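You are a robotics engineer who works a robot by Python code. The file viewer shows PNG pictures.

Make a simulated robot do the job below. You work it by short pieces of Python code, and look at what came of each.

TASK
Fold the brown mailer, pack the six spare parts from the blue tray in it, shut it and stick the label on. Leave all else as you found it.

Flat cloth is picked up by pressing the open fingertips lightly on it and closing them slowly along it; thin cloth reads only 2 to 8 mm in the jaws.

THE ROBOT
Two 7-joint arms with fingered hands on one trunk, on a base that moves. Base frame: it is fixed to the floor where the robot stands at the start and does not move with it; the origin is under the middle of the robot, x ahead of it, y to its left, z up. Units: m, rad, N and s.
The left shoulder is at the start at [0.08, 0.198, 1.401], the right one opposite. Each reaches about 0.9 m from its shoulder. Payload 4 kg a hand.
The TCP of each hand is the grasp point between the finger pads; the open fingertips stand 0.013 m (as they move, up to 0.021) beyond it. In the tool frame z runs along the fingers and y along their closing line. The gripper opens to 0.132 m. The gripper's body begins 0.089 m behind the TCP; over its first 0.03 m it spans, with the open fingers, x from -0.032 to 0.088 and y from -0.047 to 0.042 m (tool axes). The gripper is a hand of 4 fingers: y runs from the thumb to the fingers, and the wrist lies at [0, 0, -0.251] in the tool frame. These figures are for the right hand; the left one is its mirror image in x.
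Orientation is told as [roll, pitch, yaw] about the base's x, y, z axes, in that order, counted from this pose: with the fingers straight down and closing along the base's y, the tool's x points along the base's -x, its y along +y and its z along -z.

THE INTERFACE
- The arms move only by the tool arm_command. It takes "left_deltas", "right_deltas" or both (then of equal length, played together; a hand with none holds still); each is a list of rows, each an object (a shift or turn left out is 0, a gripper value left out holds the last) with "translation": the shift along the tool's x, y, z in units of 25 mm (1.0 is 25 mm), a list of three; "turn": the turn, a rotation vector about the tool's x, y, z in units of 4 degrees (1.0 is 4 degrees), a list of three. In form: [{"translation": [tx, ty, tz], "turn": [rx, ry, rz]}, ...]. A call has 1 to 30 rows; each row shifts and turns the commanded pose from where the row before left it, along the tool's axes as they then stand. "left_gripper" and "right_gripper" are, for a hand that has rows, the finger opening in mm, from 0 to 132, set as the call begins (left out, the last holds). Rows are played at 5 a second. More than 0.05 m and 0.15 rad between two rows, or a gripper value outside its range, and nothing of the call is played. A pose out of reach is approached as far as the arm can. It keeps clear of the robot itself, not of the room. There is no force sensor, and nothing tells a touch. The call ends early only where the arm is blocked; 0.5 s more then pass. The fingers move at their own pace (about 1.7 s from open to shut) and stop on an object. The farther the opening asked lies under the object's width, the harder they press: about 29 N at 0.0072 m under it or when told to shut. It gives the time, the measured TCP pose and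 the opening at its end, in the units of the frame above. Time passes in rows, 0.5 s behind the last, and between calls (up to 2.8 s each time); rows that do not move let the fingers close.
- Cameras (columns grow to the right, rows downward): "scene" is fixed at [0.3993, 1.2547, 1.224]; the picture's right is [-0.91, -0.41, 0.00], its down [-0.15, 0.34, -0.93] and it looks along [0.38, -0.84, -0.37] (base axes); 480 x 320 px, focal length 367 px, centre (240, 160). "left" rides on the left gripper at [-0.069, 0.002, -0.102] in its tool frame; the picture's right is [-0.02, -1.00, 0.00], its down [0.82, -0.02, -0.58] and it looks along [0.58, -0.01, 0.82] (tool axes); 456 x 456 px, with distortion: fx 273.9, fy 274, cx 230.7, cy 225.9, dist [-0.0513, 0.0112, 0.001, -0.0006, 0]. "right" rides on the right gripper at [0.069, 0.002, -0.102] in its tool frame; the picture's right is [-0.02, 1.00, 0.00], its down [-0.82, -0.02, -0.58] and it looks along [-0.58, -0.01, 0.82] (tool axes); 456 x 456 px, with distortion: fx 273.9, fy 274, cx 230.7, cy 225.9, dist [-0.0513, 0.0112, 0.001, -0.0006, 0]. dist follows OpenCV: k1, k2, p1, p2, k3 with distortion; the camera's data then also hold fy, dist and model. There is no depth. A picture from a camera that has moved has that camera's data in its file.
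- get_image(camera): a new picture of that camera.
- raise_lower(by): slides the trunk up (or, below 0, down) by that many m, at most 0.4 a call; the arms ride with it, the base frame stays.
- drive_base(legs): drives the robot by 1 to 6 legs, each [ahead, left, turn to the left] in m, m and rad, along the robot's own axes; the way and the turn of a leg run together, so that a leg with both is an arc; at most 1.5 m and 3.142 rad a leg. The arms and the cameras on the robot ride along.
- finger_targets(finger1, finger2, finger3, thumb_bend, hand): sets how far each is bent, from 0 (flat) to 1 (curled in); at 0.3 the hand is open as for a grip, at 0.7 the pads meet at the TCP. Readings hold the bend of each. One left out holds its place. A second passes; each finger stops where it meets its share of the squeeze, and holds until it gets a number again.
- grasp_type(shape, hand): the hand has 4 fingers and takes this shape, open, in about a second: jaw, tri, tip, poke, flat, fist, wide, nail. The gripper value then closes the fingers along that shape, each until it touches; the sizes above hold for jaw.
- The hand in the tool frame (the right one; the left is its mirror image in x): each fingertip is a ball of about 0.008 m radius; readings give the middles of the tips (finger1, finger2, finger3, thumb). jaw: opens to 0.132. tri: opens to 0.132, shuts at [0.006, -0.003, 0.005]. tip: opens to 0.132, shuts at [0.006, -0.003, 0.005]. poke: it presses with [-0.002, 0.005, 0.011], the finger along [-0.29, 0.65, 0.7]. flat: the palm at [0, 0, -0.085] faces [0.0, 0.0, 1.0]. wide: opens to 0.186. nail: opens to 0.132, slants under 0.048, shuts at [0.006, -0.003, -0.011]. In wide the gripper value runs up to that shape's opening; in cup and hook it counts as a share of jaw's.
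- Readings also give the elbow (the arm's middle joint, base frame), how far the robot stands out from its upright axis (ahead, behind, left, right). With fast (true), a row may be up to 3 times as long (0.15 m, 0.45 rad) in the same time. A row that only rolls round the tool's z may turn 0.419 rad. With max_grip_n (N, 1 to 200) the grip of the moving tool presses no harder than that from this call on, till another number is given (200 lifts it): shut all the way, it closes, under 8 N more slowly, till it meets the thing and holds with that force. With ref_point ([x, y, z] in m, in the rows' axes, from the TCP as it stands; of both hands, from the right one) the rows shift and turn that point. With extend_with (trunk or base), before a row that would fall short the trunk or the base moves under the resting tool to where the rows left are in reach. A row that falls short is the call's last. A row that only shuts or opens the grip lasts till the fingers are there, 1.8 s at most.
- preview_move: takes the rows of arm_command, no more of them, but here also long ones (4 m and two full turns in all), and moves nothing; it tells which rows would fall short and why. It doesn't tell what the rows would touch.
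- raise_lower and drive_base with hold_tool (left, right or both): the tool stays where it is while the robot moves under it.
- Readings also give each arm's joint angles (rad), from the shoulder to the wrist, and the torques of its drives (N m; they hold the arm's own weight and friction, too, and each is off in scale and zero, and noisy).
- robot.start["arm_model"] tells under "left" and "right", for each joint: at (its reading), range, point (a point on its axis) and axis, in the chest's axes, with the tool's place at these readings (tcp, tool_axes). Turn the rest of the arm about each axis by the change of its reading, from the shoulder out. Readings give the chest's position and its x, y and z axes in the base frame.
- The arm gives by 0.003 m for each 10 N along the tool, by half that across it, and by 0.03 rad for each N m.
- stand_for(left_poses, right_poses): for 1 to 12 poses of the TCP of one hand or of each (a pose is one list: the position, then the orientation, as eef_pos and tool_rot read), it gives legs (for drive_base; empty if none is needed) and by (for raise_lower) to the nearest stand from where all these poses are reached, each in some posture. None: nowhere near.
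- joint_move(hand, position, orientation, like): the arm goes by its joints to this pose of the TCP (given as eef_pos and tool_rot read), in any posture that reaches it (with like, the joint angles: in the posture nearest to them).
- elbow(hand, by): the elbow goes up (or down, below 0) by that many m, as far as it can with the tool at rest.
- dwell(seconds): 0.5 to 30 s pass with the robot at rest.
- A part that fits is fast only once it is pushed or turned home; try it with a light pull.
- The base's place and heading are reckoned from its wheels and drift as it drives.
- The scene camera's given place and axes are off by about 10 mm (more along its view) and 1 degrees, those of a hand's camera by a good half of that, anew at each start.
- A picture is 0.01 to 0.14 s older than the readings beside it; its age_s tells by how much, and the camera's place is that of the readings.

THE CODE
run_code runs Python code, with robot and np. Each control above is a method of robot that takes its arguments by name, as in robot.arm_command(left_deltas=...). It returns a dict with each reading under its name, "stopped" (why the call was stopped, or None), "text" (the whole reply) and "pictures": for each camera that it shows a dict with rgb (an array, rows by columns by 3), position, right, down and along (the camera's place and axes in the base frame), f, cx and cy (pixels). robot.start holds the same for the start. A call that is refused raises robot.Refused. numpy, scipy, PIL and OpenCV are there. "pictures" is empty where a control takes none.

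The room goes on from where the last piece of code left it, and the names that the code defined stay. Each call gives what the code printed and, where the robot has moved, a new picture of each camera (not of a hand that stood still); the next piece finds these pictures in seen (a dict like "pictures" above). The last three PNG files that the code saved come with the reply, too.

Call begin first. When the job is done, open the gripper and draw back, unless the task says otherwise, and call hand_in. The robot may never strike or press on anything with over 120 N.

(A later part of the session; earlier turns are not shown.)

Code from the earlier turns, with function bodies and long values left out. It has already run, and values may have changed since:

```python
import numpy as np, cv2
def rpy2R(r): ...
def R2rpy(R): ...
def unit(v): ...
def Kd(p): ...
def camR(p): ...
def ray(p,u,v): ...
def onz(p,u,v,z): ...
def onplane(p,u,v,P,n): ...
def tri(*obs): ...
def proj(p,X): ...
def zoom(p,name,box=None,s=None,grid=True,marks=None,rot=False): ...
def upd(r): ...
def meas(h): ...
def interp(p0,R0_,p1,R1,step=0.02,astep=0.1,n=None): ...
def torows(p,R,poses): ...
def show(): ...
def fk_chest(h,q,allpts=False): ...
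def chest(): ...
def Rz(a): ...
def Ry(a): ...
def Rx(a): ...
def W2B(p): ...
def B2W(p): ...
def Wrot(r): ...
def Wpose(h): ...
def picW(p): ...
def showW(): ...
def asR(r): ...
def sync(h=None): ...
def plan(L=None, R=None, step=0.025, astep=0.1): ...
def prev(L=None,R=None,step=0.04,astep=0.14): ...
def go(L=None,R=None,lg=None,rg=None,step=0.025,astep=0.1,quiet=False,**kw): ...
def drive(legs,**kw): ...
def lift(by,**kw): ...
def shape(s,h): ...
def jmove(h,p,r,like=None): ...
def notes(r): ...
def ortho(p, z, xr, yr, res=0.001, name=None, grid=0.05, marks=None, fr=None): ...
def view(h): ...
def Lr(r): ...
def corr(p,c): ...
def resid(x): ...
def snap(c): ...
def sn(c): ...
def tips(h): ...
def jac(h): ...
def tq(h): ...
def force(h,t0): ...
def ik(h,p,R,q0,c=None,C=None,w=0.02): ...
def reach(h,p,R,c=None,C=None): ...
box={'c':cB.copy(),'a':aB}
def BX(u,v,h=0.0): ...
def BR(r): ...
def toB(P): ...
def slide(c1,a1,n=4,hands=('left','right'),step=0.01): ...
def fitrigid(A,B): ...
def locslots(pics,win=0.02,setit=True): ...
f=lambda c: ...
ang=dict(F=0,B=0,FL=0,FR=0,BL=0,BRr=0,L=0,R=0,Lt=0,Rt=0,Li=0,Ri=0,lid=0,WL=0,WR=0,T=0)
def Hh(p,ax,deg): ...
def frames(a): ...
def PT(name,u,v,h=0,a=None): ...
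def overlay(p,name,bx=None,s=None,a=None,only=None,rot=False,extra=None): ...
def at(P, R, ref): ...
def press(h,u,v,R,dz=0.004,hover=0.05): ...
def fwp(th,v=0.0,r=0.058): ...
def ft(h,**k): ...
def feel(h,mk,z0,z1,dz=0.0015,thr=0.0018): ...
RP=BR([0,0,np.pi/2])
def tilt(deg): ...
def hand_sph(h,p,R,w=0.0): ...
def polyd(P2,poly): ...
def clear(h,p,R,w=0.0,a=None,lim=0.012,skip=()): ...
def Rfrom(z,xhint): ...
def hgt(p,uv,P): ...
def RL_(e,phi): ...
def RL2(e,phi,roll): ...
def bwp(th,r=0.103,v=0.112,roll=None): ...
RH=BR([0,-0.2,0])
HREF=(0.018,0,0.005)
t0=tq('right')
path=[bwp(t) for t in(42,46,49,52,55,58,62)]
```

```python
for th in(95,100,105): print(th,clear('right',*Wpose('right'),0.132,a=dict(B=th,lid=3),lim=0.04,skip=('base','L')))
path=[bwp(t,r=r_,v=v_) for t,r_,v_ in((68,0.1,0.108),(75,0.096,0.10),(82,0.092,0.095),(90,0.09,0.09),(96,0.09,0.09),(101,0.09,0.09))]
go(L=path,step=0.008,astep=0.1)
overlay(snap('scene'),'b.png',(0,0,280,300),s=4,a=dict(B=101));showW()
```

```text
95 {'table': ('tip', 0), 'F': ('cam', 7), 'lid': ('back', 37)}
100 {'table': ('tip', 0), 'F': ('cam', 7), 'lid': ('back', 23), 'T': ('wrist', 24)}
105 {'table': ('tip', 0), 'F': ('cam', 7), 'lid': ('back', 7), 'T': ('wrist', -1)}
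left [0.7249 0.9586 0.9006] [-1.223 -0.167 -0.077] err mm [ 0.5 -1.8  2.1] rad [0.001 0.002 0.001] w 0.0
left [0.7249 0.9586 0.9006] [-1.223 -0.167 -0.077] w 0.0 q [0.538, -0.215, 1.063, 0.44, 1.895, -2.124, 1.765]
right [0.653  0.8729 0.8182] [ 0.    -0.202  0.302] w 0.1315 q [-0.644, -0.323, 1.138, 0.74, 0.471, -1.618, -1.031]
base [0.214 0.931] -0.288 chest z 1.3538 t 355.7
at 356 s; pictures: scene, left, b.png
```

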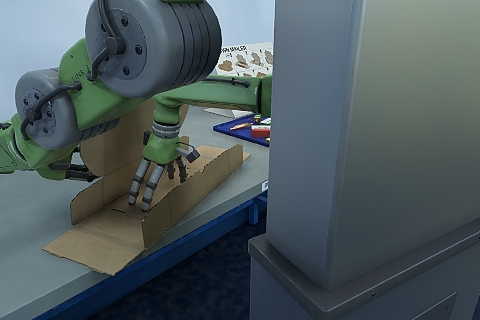

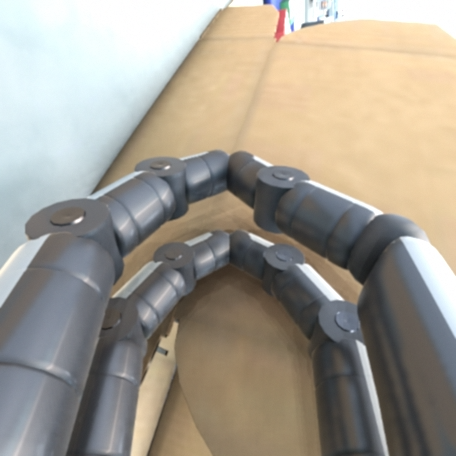

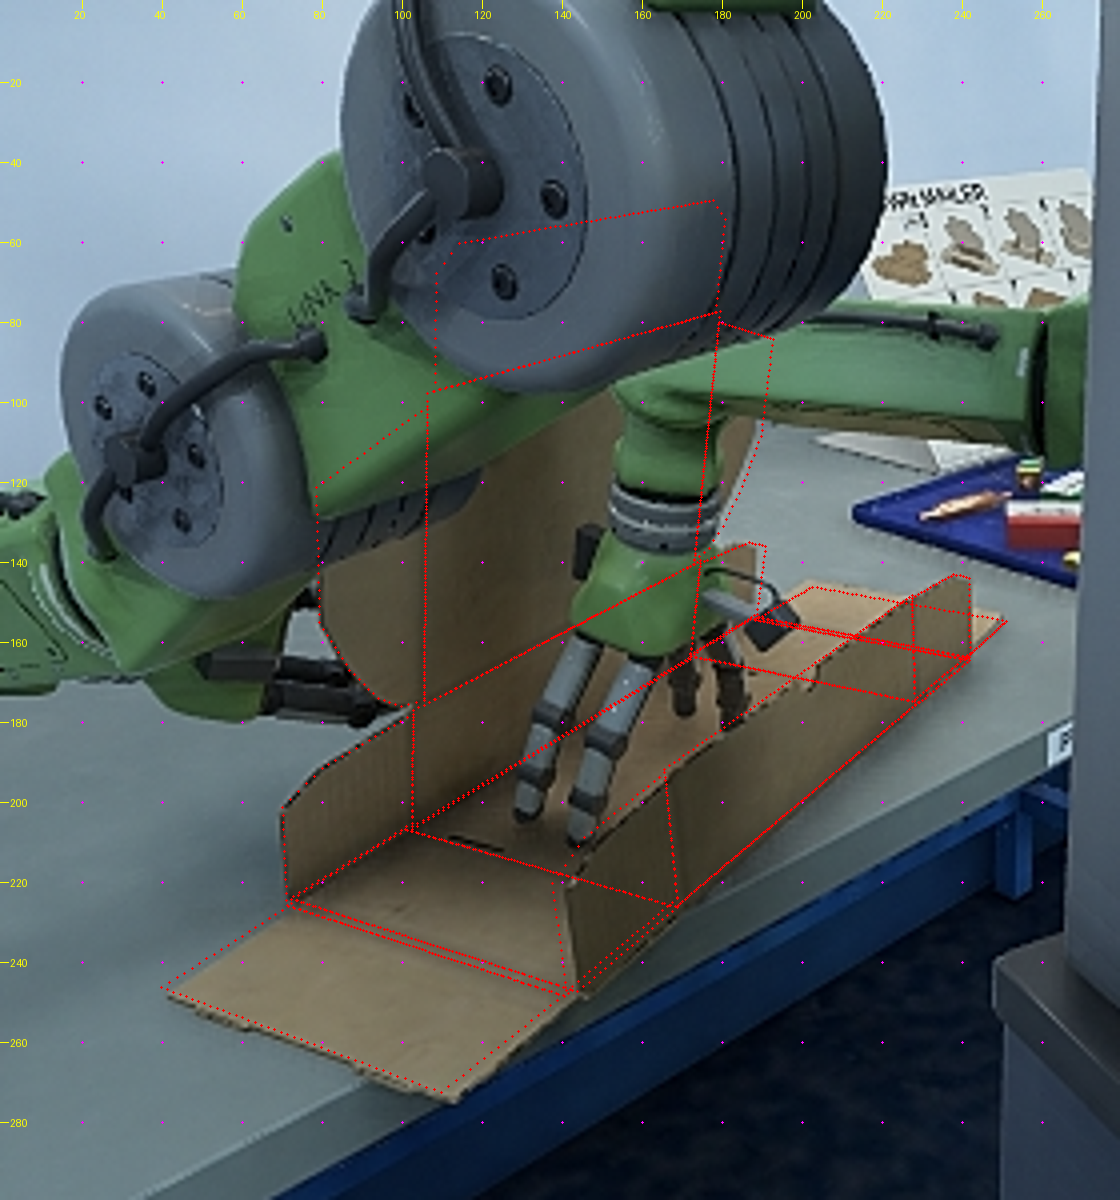

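```python
go(L=[bwp(t,r=0.09,v=0.09) for t in(90,80,70,62,58)],step=0.012,astep=0.1)
go(R=at(BX(-0.012,0.03,0.05),RH,HREF),step=0.01)
go(R=(BX(-0.01,0.0,0.13),BR([0,0.0,0])),step=0.015)
p=snap('right');locslots([p]);overlay(p,'a.png',s=2,a=dict(B=58))
overlay(snap('scene'),'b.png',(0,30,280,300),s=4,a=dict(B=58))
```

```text
left [0.7972 0.9812 0.858 ] [-1.488e+00 -1.000e-03  2.990e-01] err mm [ 0.8 -2.   1.3] rad [-0.004 -0.002 -0.001] w 0.0
right [0.6503 0.8709 0.8607] [ 0.002 -0.202  0.302] err mm [-0.3  0.8 -2.1] rad [ 0.002 -0.001  0.002] w 0.131
right [0.6458 0.8349 0.9331] [0.    0.002 0.302] err mm [ 0.4 -2.1 -1.2] rad [-0.001  0.002  0.002] w 0.131
box [0.6522 0.8361] 0.3248 n 4 res mm [0.6 0.8 0.5 0.9]
at 362 s; pictures: scene, right, left, a.png, b.png
```

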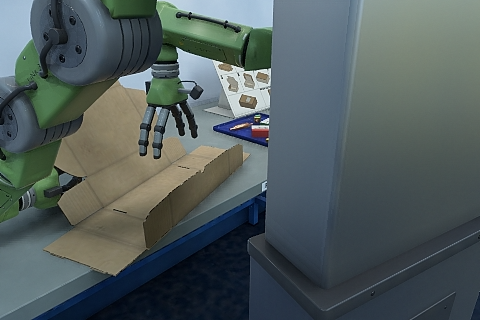

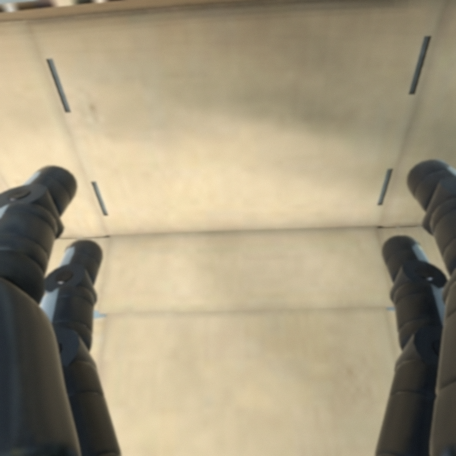

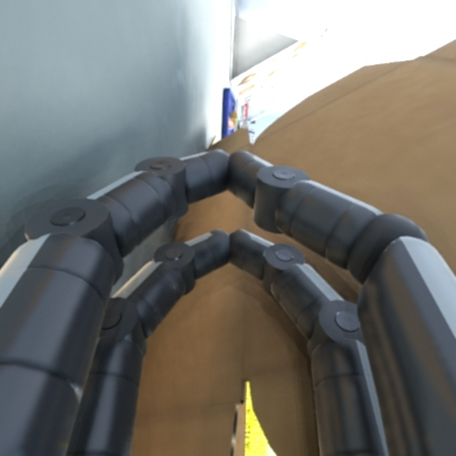

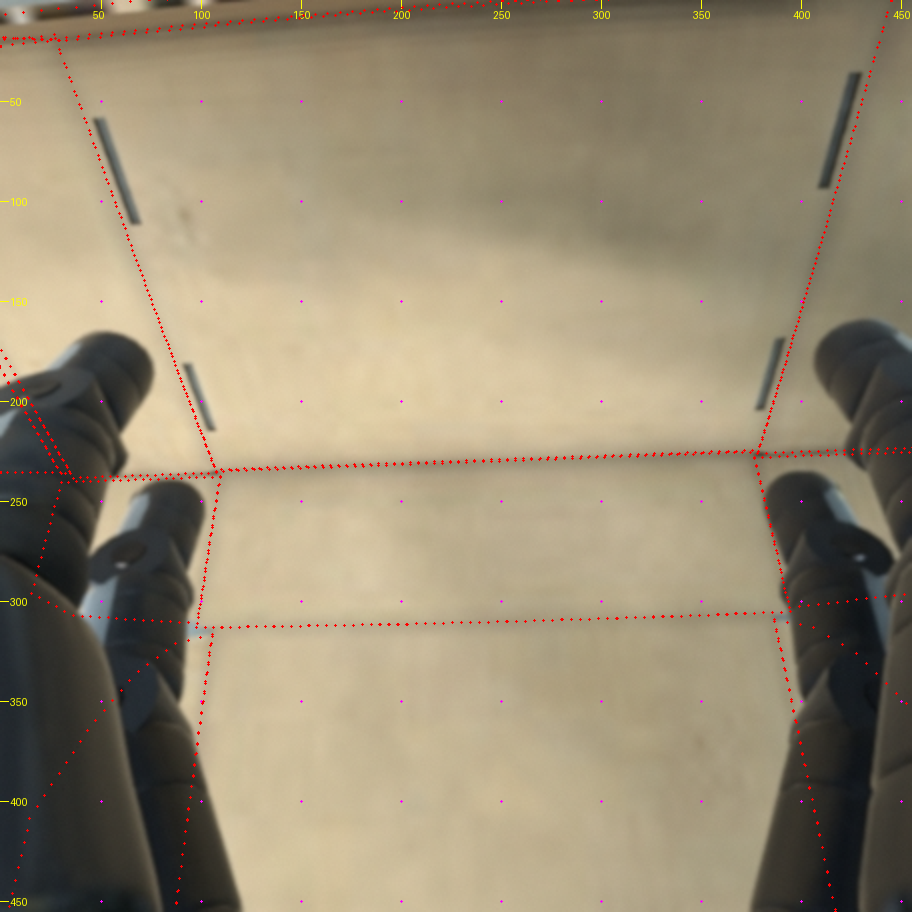

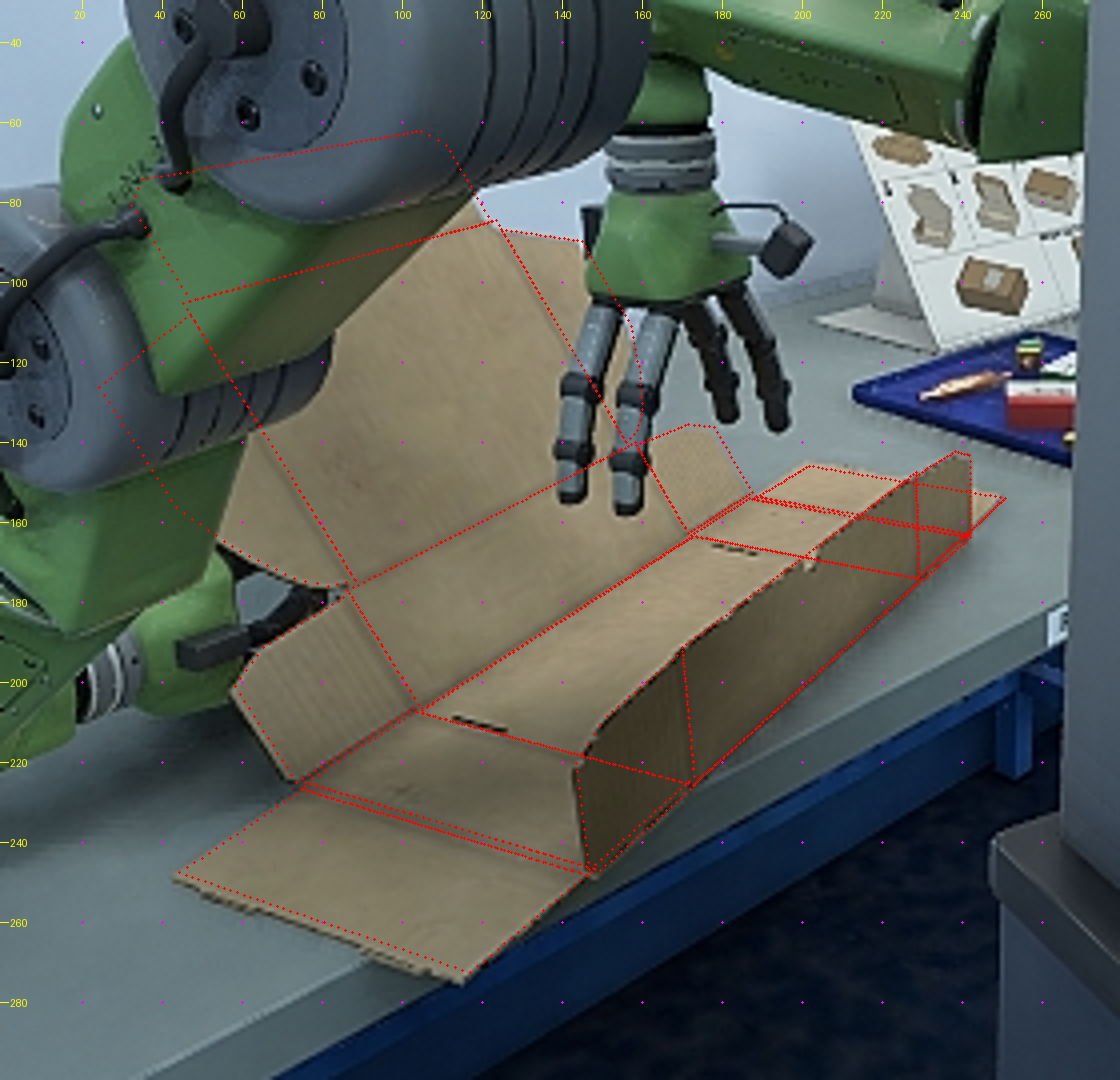

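```python
RS=BR([0,-0.55,0]);SREF=(-0.018,0,0.005)
stop=at(BX(-0.103,0.035,0.027),RS,SREF)
print(clear('right',*stop,0.132,a=dict(B=140,lid=2),lim=0.04))
path=[(BX(-0.10,0.02,0.13),BR([0,-0.3,0])),at(BX(-0.125,0.035,0.10),RS,SREF),at(BX(-0.115,0.035,0.03),RS,SREF),stop]
for w in path[:3]: print(clear('right',*w,0.132,a=dict(B=58)))
if prev(R=path):
    go(R=path,step=0.012,astep=0.07);showW()
    overlay(snap('scene'),'b.png',(0,30,280,300),s=4,a=dict(B=58))
```

```text
{'table': ('tip', 2), 'base': ('tip', 21), 'F': ('tip', 3), 'lid': ('back', 27), 'T': ('back', 11), 'FL': ('tip', 21), 'L': ('tip', 33)}
{}
{}
{'table': ('tip', 5)}
every row is in reach
right [0.5268 0.8302 0.8249] [ 0.004 -0.546  0.321] err mm [ 0.4 -0.6 -1.3] rad [ 0.002  0.005 -0.002] w 0.131
left [0.7988 0.9802 0.8571] [-1.487e+00 -1.000e-03  2.990e-01] w 0.0 q [0.602, 0.222, 0.593, 0.077, 2.084, -1.852, 1.477]
right [0.5268 0.8302 0.8249] [ 0.004 -0.546  0.321] w 0.131 q [-0.684, -1.0, 0.923, 1.6, 0.272, -1.145, -1.173]
base [0.214 0.931] -0.288 chest z 1.3521 t 366.3
at 366 s; pictures: scene, right, b.png
```

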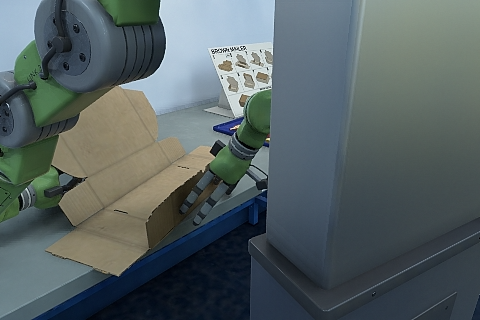

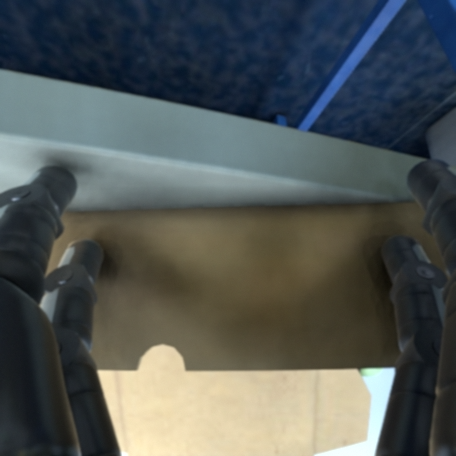

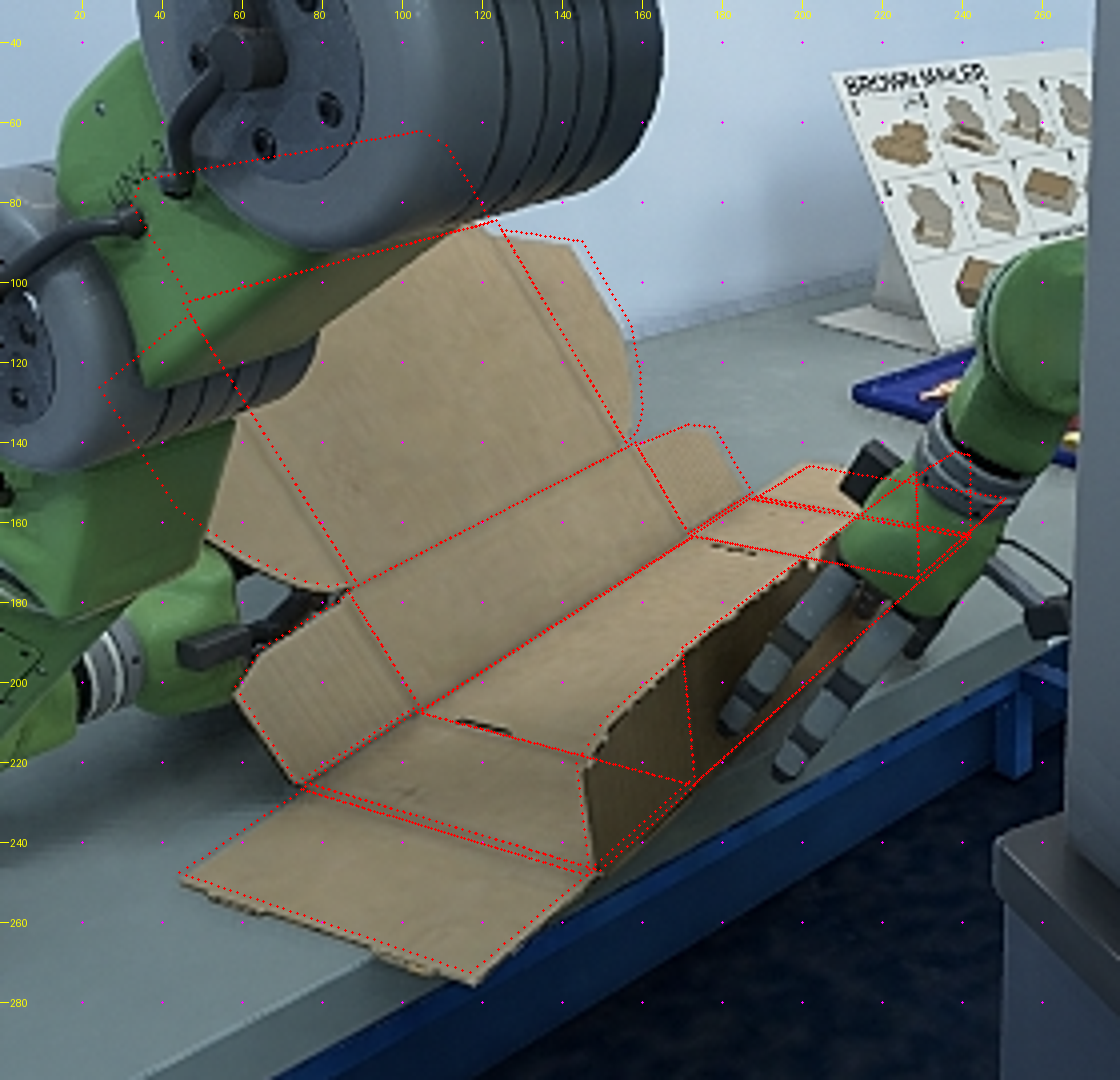

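```python
def bwp2(th,r,v=0.06):
    e=np.interp(th,[52,90,138],[10,15,35]);ph=np.interp(th,[52,75,90,138],[12,18,20,12]);roll=np.interp(th,[52,90,138],[100,90,45])
    R=RL2(e,ph,roll);t=np.radians(th);n=Rz(box['a'])@np.array([np.sin(t),0,-np.cos(t)]);rad=Rz(box['a'])@np.array([np.cos(t),0,np.sin(t)])
    P=BX(0.092,v,-0.0008)+r*rad;p,_=at(P,R,[0,0,0.005])
    C,rr,N=hand_sph('left',p,R);m=toB(C)[:,1]<0.135
    d=((C[m]-P)@n-rr[m]-0.0008).min();return (p-n*d,R)
seq=[(52,0.112),(60,0.112),(70,0.108),(80,0.103),(90,0.098),(100,0.094),(110,0.091),(120,0.089),(130,0.088),(138,0.088)]
for t,r_ in seq: print(t,clear('left',*bwp2(t,r_),a=dict(B=t),lim=0.005))
if prev(L=[bwp2(*s_) for s_ in seq]):
    go(L=[bwp2(*s_) for s_ in seq[:6]],step=0.008)
    overlay(snap('scene'),'b.png',(0,30,280,300),s=4,a=dict(B=100))
```

```text
52 {'lid': ('fing2', 0), 'WL': ('back', -4)}
60 {'lid': ('fing2', 0), 'WL': ('back', -3)}
70 {'lid': ('fing1', 0), 'WL': ('back', 1)}
80 {'lid': ('fing1', 0)}
90 {'B': ('fing0', 5), 'lid': ('tip', 0)}
100 {'B': ('fing0', 3), 'lid': ('tip', 0)}
110 {'B': ('fing0', 3), 'lid': ('tip', 0)}
120 {'B': ('tip', 3), 'lid': ('tip', 0)}
130 {'B': ('tip', 2), 'lid': ('tip', 0)}
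138 {'B': ('tip', 2), 'lid': ('tip', 0)}
every row is in reach
left [0.7289 0.9278 0.9027] [-1.232 -0.153 -0.046] err mm [-0.1 -2.3  0.5] rad [0.    0.001 0.003] w 0.0
at 371 s; pictures: scene, left, b.png
```

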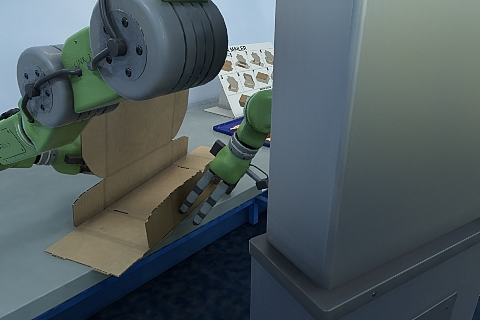

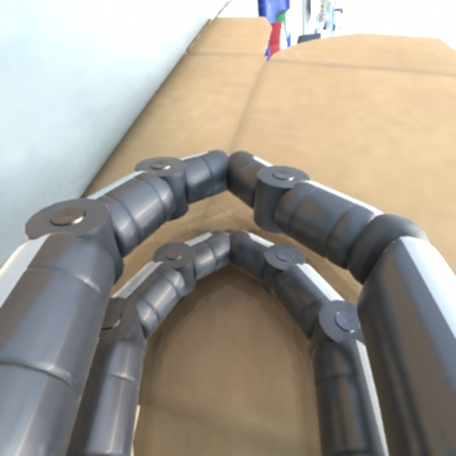

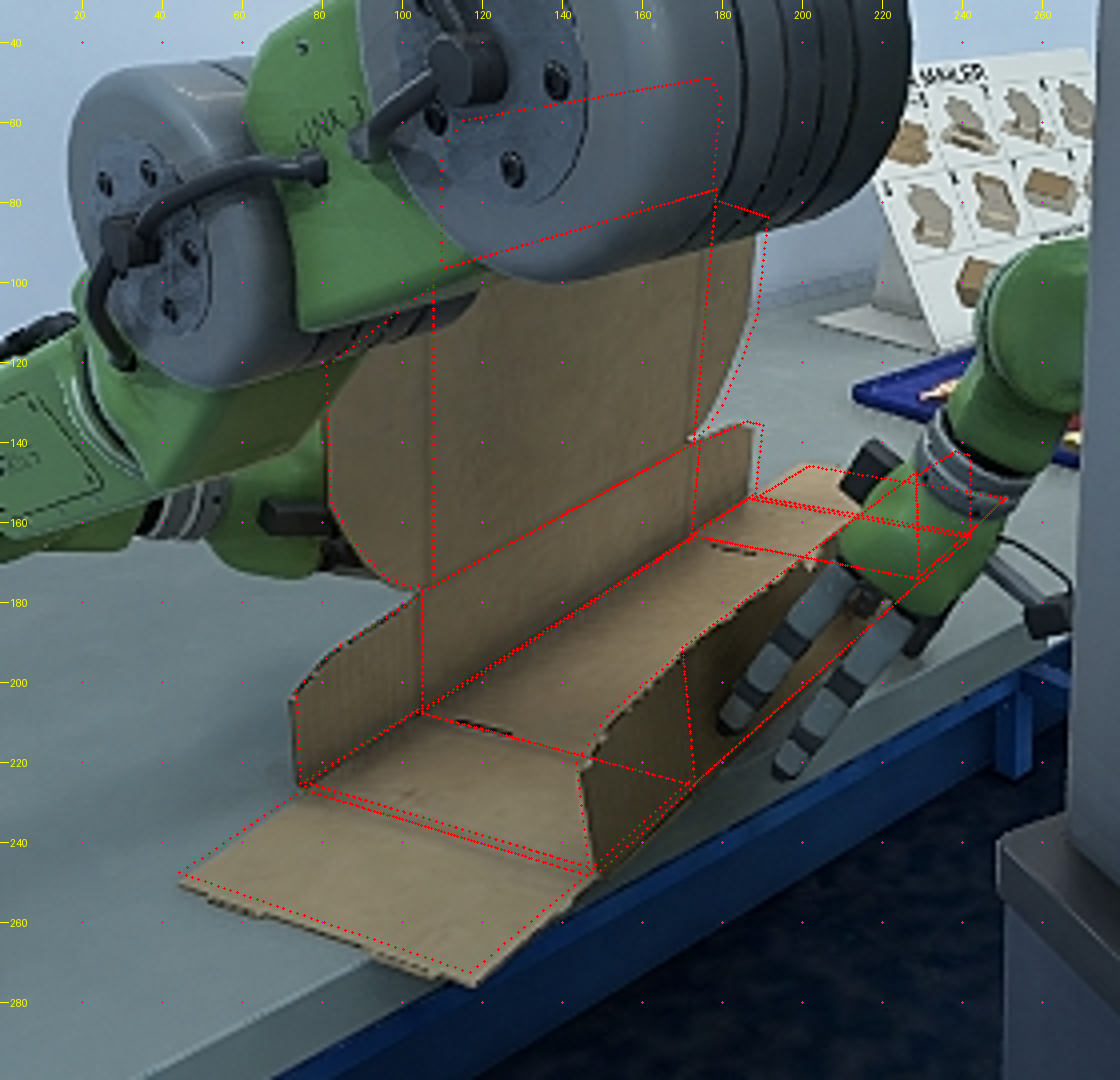

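```python
go(L=[bwp2(*s_) for s_ in seq[6:]]+[bwp2(140,0.088)],step=0.008)
overlay(snap('scene'),'a.png',(0,30,280,300),s=4,a=dict(B=138))
go(L=[bwp2(t,0.09) for t in(130,120,110,100,90,80,72)],step=0.01)
overlay(snap('scene'),'b.png',(0,30,280,300),s=4,a=dict(B=90))
```

```text
STOPPED: stopped in row 11 (left hand): the arm was blocked; the commanded pose is now the measured one
!! stopped in row 11 (left hand): the arm was blocked; the commanded pose is now the measured one
left [0.6817 0.9125 0.8903] [-0.894 -0.56  -0.308] err mm [0. 0. 0.] rad [0. 0. 0.] w 0.0
left [0.7759 0.9451 0.882 ] [-1.348  0.083  0.043] err mm [ 2.2 -0.1  1.1] rad [0.001 0.002 0.   ] w 0.0
at 377 s; pictures: scene, left, a.png, b.png
```

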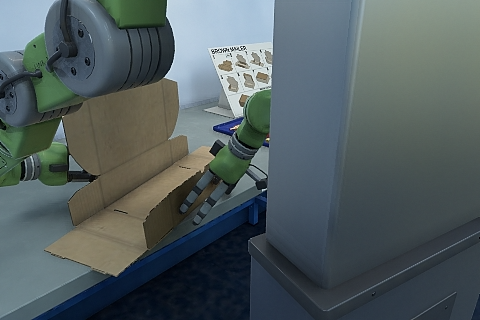

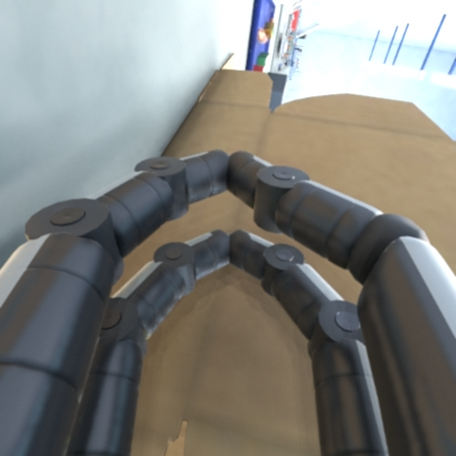

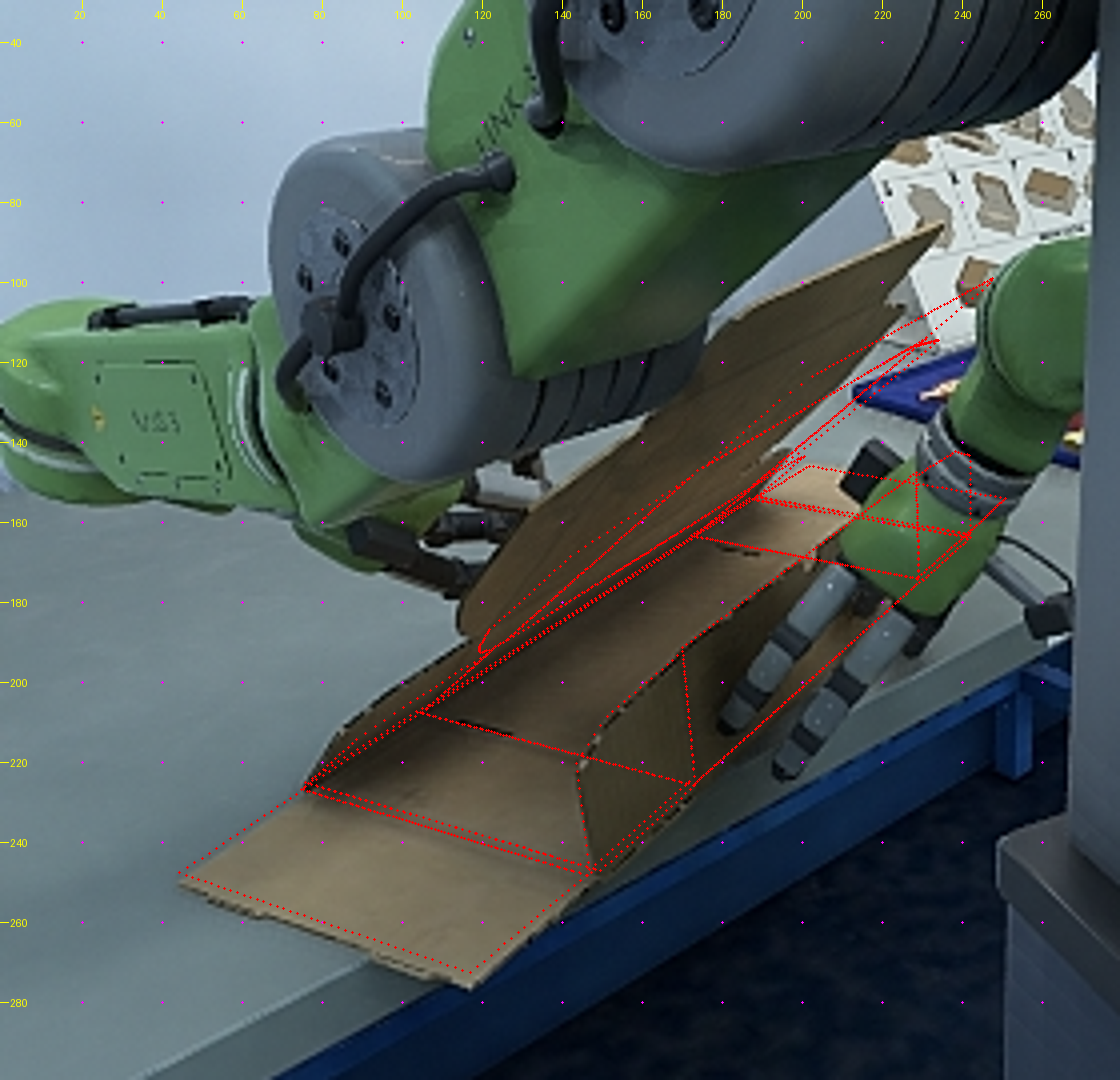

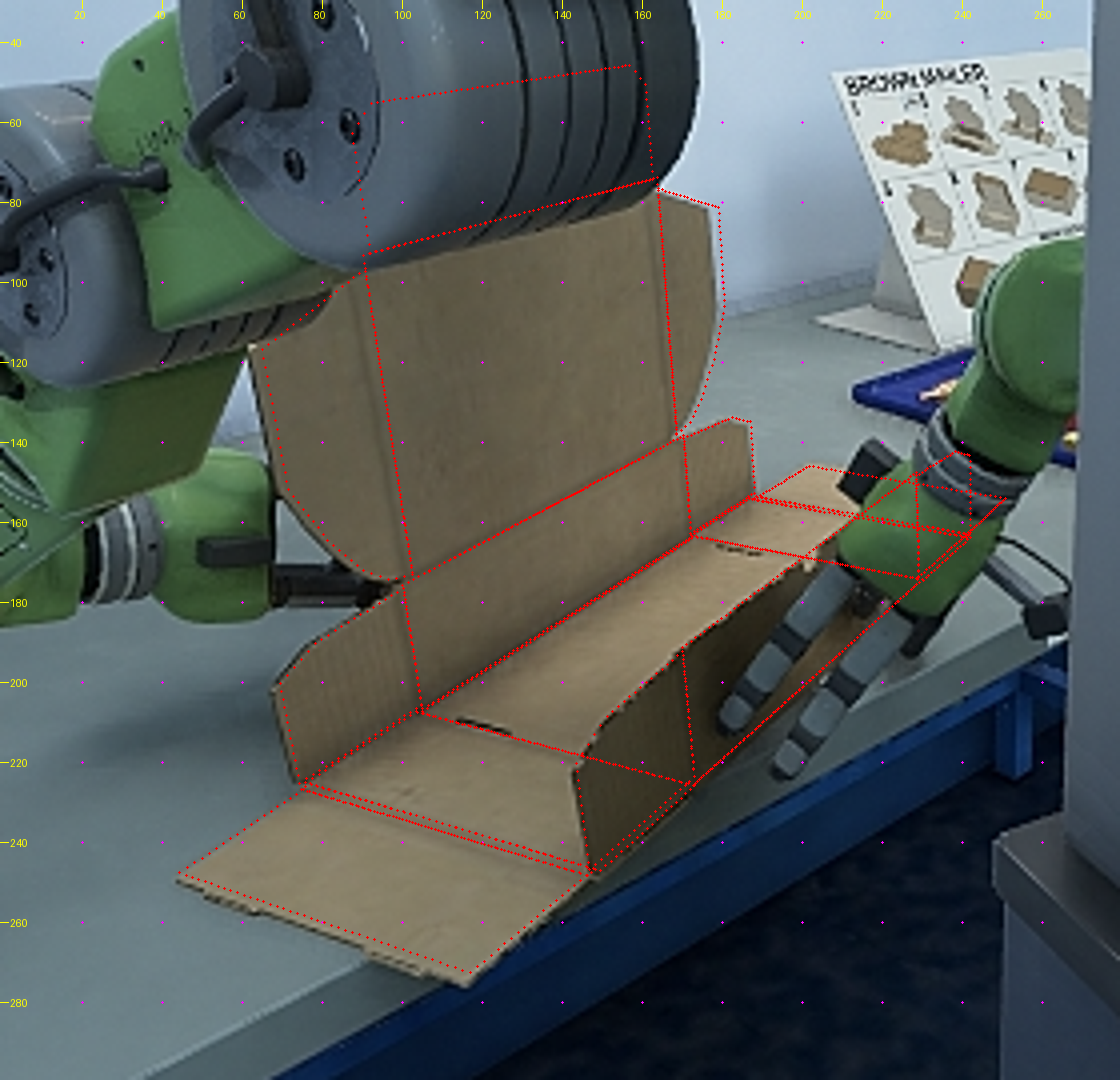

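```python
ang['B']=88
go(L=[(BX(0.16,0.25,0.10),RL2(20,10,90)),(BX(0.10,0.32,0.15),RL2(55,0,90)),(BX(0.0,0.34,0.15),RL2(80,0,90))],step=0.015,astep=0.08)
go(R=[at(BX(-0.125,0.035,0.03),RS,SREF),at(BX(-0.125,0.0,0.10),RS,SREF),(BX(-0.08,-0.05,0.15),BR([0,-0.1,0]))],step=0.012,astep=0.07)
showW()
drive([[-0.06,-0.03,0.0]]);showW()
```

```text
STOPPED: stopped in row 23 (left hand): the arm was blocked (arm near the robot's body); the commanded pose is now the measured one
!! stopped in row 23 (left hand): the arm was blocked (arm near the robot's body); the commanded pose is now the measured one
left [0.6411 1.1715 0.9528] [-0.594 -0.005  0.331] err mm [0. 0. 0.] rad [0. 0. 0.] w 0.0
right [0.5931 0.7621 0.9532] [ 0.002 -0.095  0.327] err mm [ 0.7 -1.2 -1.1] rad [0.    0.005 0.002] w 0.131
left [0.6417 1.1702 0.9531] [-0.594 -0.005  0.331] w 0.0 q [0.977, -0.873, 1.679, 0.909, 1.506, -2.416, 2.269]
right [0.5931 0.7621 0.9532] [ 0.002 -0.095  0.327] w 0.131 q [-0.394, -0.672, 1.471, 1.134, 0.885, -2.327, -0.927]
base [0.214 0.931] -0.288 chest z 1.352 t 386.6
left [0.5716 1.1571 0.9551] [-0.592 -0.007  0.329] w 0.0 q [0.979, -0.873, 1.679, 0.909, 1.506, -2.416, 2.269]
right [0.5216 0.7485 0.9545] [-0.    -0.104  0.327] w 0.131 q [-0.396, -0.675, 1.473, 1.138, 0.883, -2.325, -0.925]
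base [0.143 0.916] -0.29 chest z 1.3519 t 388.2
at 388 s; pictures: scene, right, left
```

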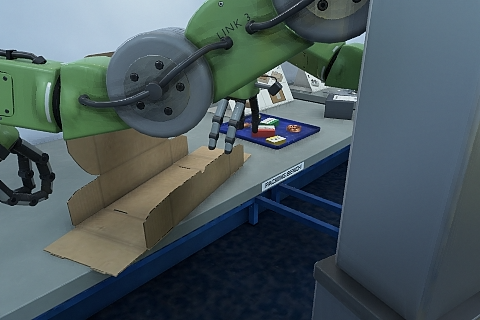

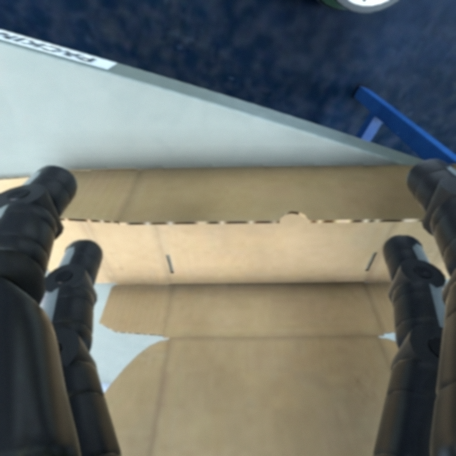

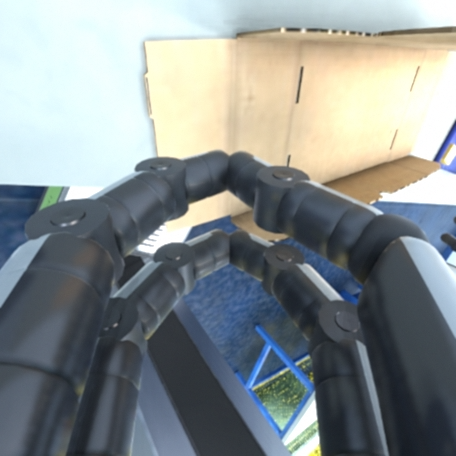

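```python
lift(0.07,hold_tool='both')
drive([[0.0,-0.05,0.30]],hold_tool='both');showW()
RP=BR([0,0,np.pi/2])
path=[(BX(-0.09,-0.05,0.15),BR([0,0,0.8])),(BX(-0.091,-0.04,0.125),RP)]
if prev(R=path+[(BX(-0.091,-0.04,0.055),RP)]):
    go(R=path,rg=50,step=0.015,astep=0.08)
    overlay(snap('right'),'a.png',s=2);showW()
```

```text
!! right hand out of reach, approached as far as the arm can: row 1
!! cut short: leg 1
left [0.5761 1.1586 0.9529] [-0.591 -0.006  0.333] w 0.0 q [0.887, -0.794, 1.635, 0.852, 1.452, -2.346, 2.225]
right [0.5263 0.7517 0.9522] [ 0.002 -0.098  0.332] w 0.131 q [-0.36, -0.74, 1.492, 1.14, 0.833, -2.251, -0.949]
base [0.139 0.906] -0.225 chest z 1.3642 t 392.1
every row is in reach
right [0.5775 0.7687 0.9296] [ 4.000e-03 -1.000e-03  1.894e+00] err mm [-1.2 -0.5  0.3] rad [-0.     0.004 -0.002] w 0.0503
left [0.5761 1.1583 0.953 ] [-0.591 -0.006  0.333] w 0.0 q [0.888, -0.796, 1.635, 0.853, 1.452, -2.346, 2.225]
right [0.5775 0.7687 0.9296] [ 4.000e-03 -1.000e-03  1.894e+00] w 0.0503 q [-0.4, -0.267, 1.126, 1.033, 0.93, -2.429, -2.356]
base [0.139 0.906] -0.225 chest z 1.3642 t 396.4
at 396 s; pictures: scene, right, left, a.png
```

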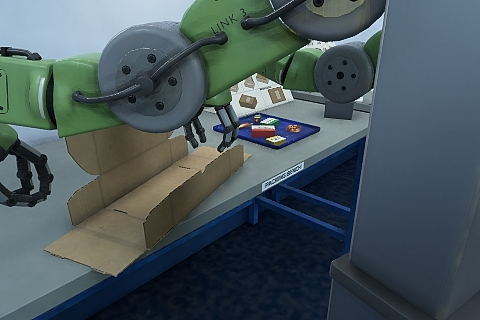

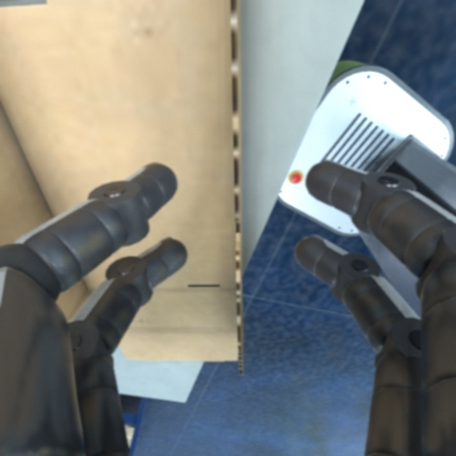

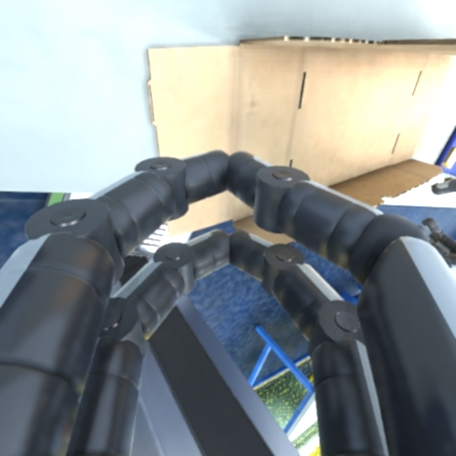

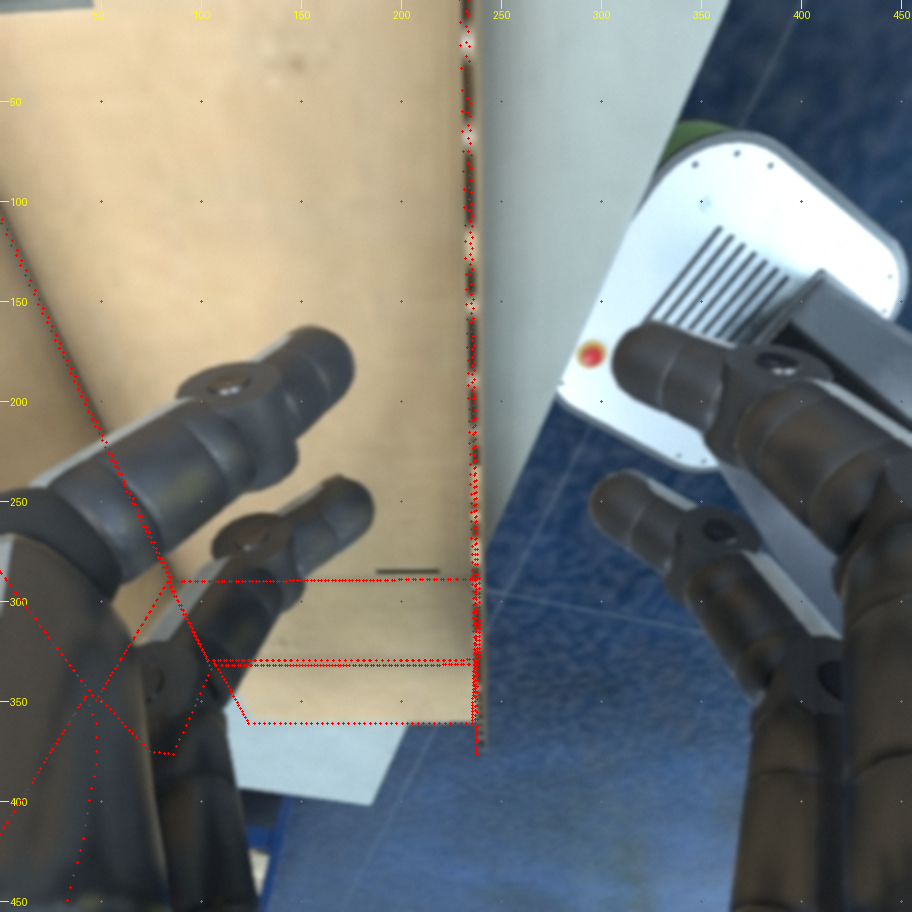

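```python
lift(0.06);drive([[0.0,-0.04,0.235]]);showW()
go(L=[([0.52,1.22,1.0],Rz(0)@Lr([0,0,-1.57]))],step=0.015,astep=0.08)
go(R=[(BX(-0.091,-0.04,0.13),RP)],step=0.015,astep=0.08)
p=snap('right');locslots([p,snap('left')]);overlay(p,'a.png',s=2);showW()
```

```text
left [0.5019 1.2113 1.0119] [-0.588 -0.006  0.565] w 0.0 q [0.888, -0.806, 1.658, 0.838, 1.45, -2.344, 2.222]
right [0.5937 0.8335 0.9903] [ 2.000e-03 -1.000e-03  2.122e+00] w 0.0503 q [-0.401, -0.264, 1.126, 1.037, 0.942, -2.443, -2.342]
base [0.136 0.87 ] 0.006 chest z 1.421 t 399.6
STOPPED: stopped in row 3 (left hand): the arm was blocked (arm near the robot's body); the commanded pose is now the measured one
!! stopped in row 3 (left hand): the arm was blocked (arm near the robot's body); the commanded pose is now the measured one
left [0.5032 1.2116 1.0127] [-0.564  0.008  0.609] err mm [0. 0. 0.] rad [0. 0. 0.] w 0.0
right [0.5803 0.7693 0.9349] [-1.000e-03 -2.000e-03  1.903e+00] err mm [1.5 0.1 0.6] rad [ 0.002 -0.     0.007] w 0.0504
box [0.6532 0.8375] 0.3274 n 2 res mm [0.6 0.6]
left [0.5032 1.2113 1.0127] [-0.562  0.01   0.611] w 0.0 q [0.874, -0.771, 1.555, 1.0, 1.518, -2.449, 2.403]
right [0.5803 0.7693 0.9349] [-1.000e-03 -2.000e-03  1.903e+00] w 0.0504 q [-0.255, -0.433, 1.148, 1.075, 0.806, -2.244, -2.403]
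base [0.136 0.87 ] 0.006 chest z 1.4101 t 402.7
at 403 s; pictures: scene, right, left, a.png
```

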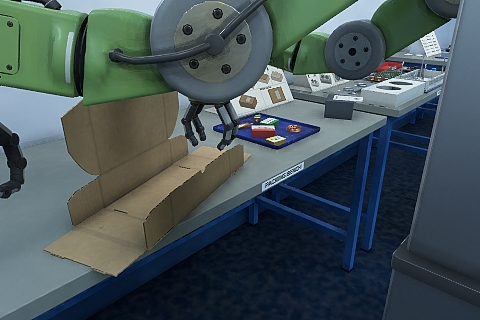

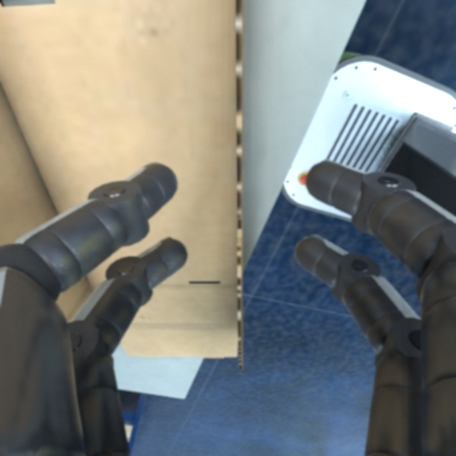

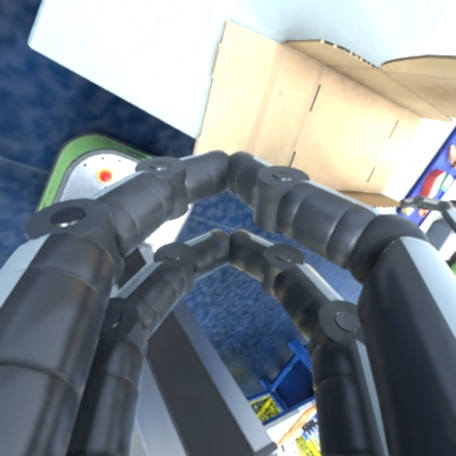

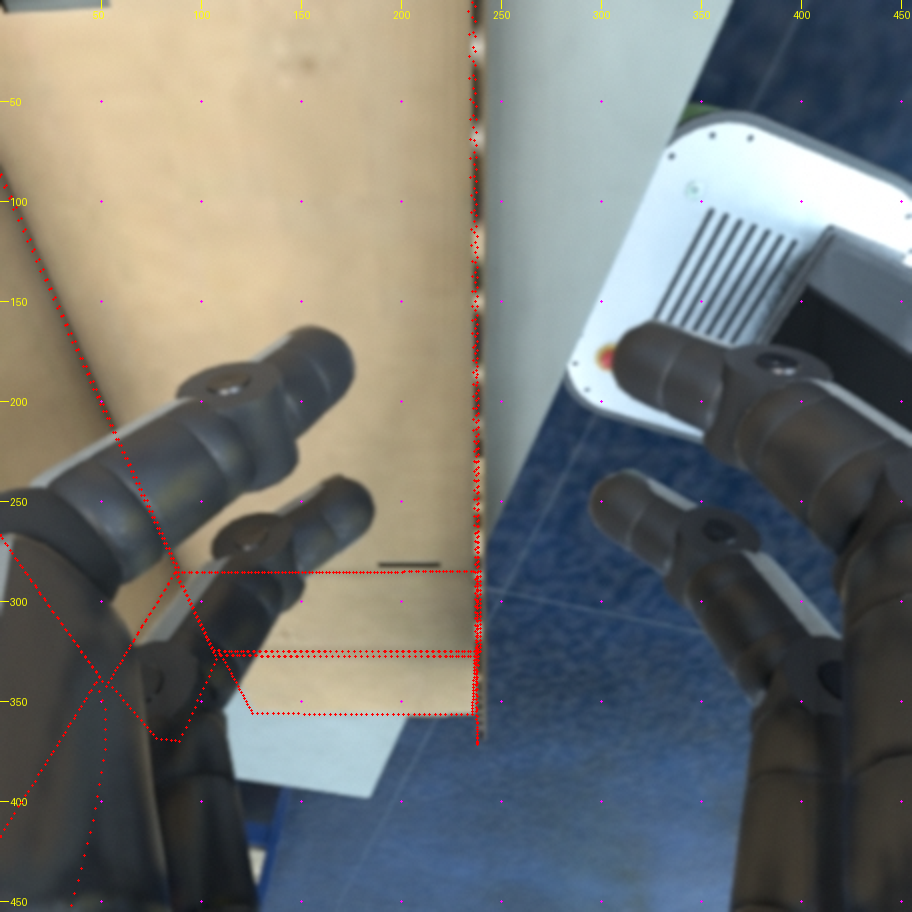

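```python
go(L=[([0.60,1.27,0.95],None),([0.62,1.27,0.94],Lr([0,0,-1.57]))],step=0.015,astep=0.08);showW()
RP=BR([0,0,np.pi/2])
go(R=(BX(-0.0915,-0.04,0.055),RP),step=0.015)
go(R=[(None,None)],rg=0);upd(robot.dwell(seconds=0.5))
slide([0.579,0.85],0.014,hands=('right',),n=6)
go(R=[(None,None)],rg=50);upd(robot.dwell(seconds=0.3))
go(R=(BX(-0.0915,-0.04,0.125),None),step=0.012)
overlay(snap('scene'),'a.png',(0,30,320,300),s=4);showW()
```

```text
!! left hand out of reach, approached as far as the arm can: row 22 (row 22: joint 3, 4, 7 at its end (1 is at the shoulder); short by 0.002 m and 0.07 rad)
left [0.6168 1.2738 0.9405] [-0.076  0.029  1.438] err mm [0. 0. 0.] rad [0. 0. 0.] w 0.0
left [0.6168 1.2738 0.9405] [-0.076  0.029  1.438] w 0.0 q [0.508, -0.197, 1.497, 0.171, 0.595, -1.716, 3.007]
right [0.58   0.7697 0.9351] [-1.000e-03 -1.000e-03  1.903e+00] w 0.0504 q [-0.257, -0.347, 0.937, 1.201, 0.805, -2.243, -2.405]
base [0.136 0.87 ] 0.006 chest z 1.4325 t 407.6
right [0.5825 0.7679 0.8588] [ 1.000e-03 -1.000e-03  1.903e+00] err mm [ 3.1 -2.3 -0.5] rad [0.001 0.001 0.005] w 0.0504
right [0.5814 0.7693 0.8587] [ 1.000e-03 -1.000e-03  1.903e+00] err mm [ 2.  -1.  -0.6] rad [0.001 0.001 0.005] w 0.0021
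right [0.49   0.8089 0.8595] [-1.000e-03  5.000e-03  1.585e+00] err mm [2.  0.2 0.2] rad [-0.005 -0.001  0.   ] w 0.0021
right [0.4903 0.809  0.8595] [0.    0.005 1.585] err mm [2.2 0.3 0.2] rad [-0.005 -0.     0.   ] w 0.0493
Traceback (most recent call last):
  File "code55", line 7, in <module>
    go(R=[(None,None)],rg=50);upd(robot.dwell(seconds=0.3))
                                  ~~~~~~~~~~~^^^^^^^^^^^^^
Refused: 0.3 is not a number from 0.5 to 30
at 417 s; pictures: scene, right, left
```

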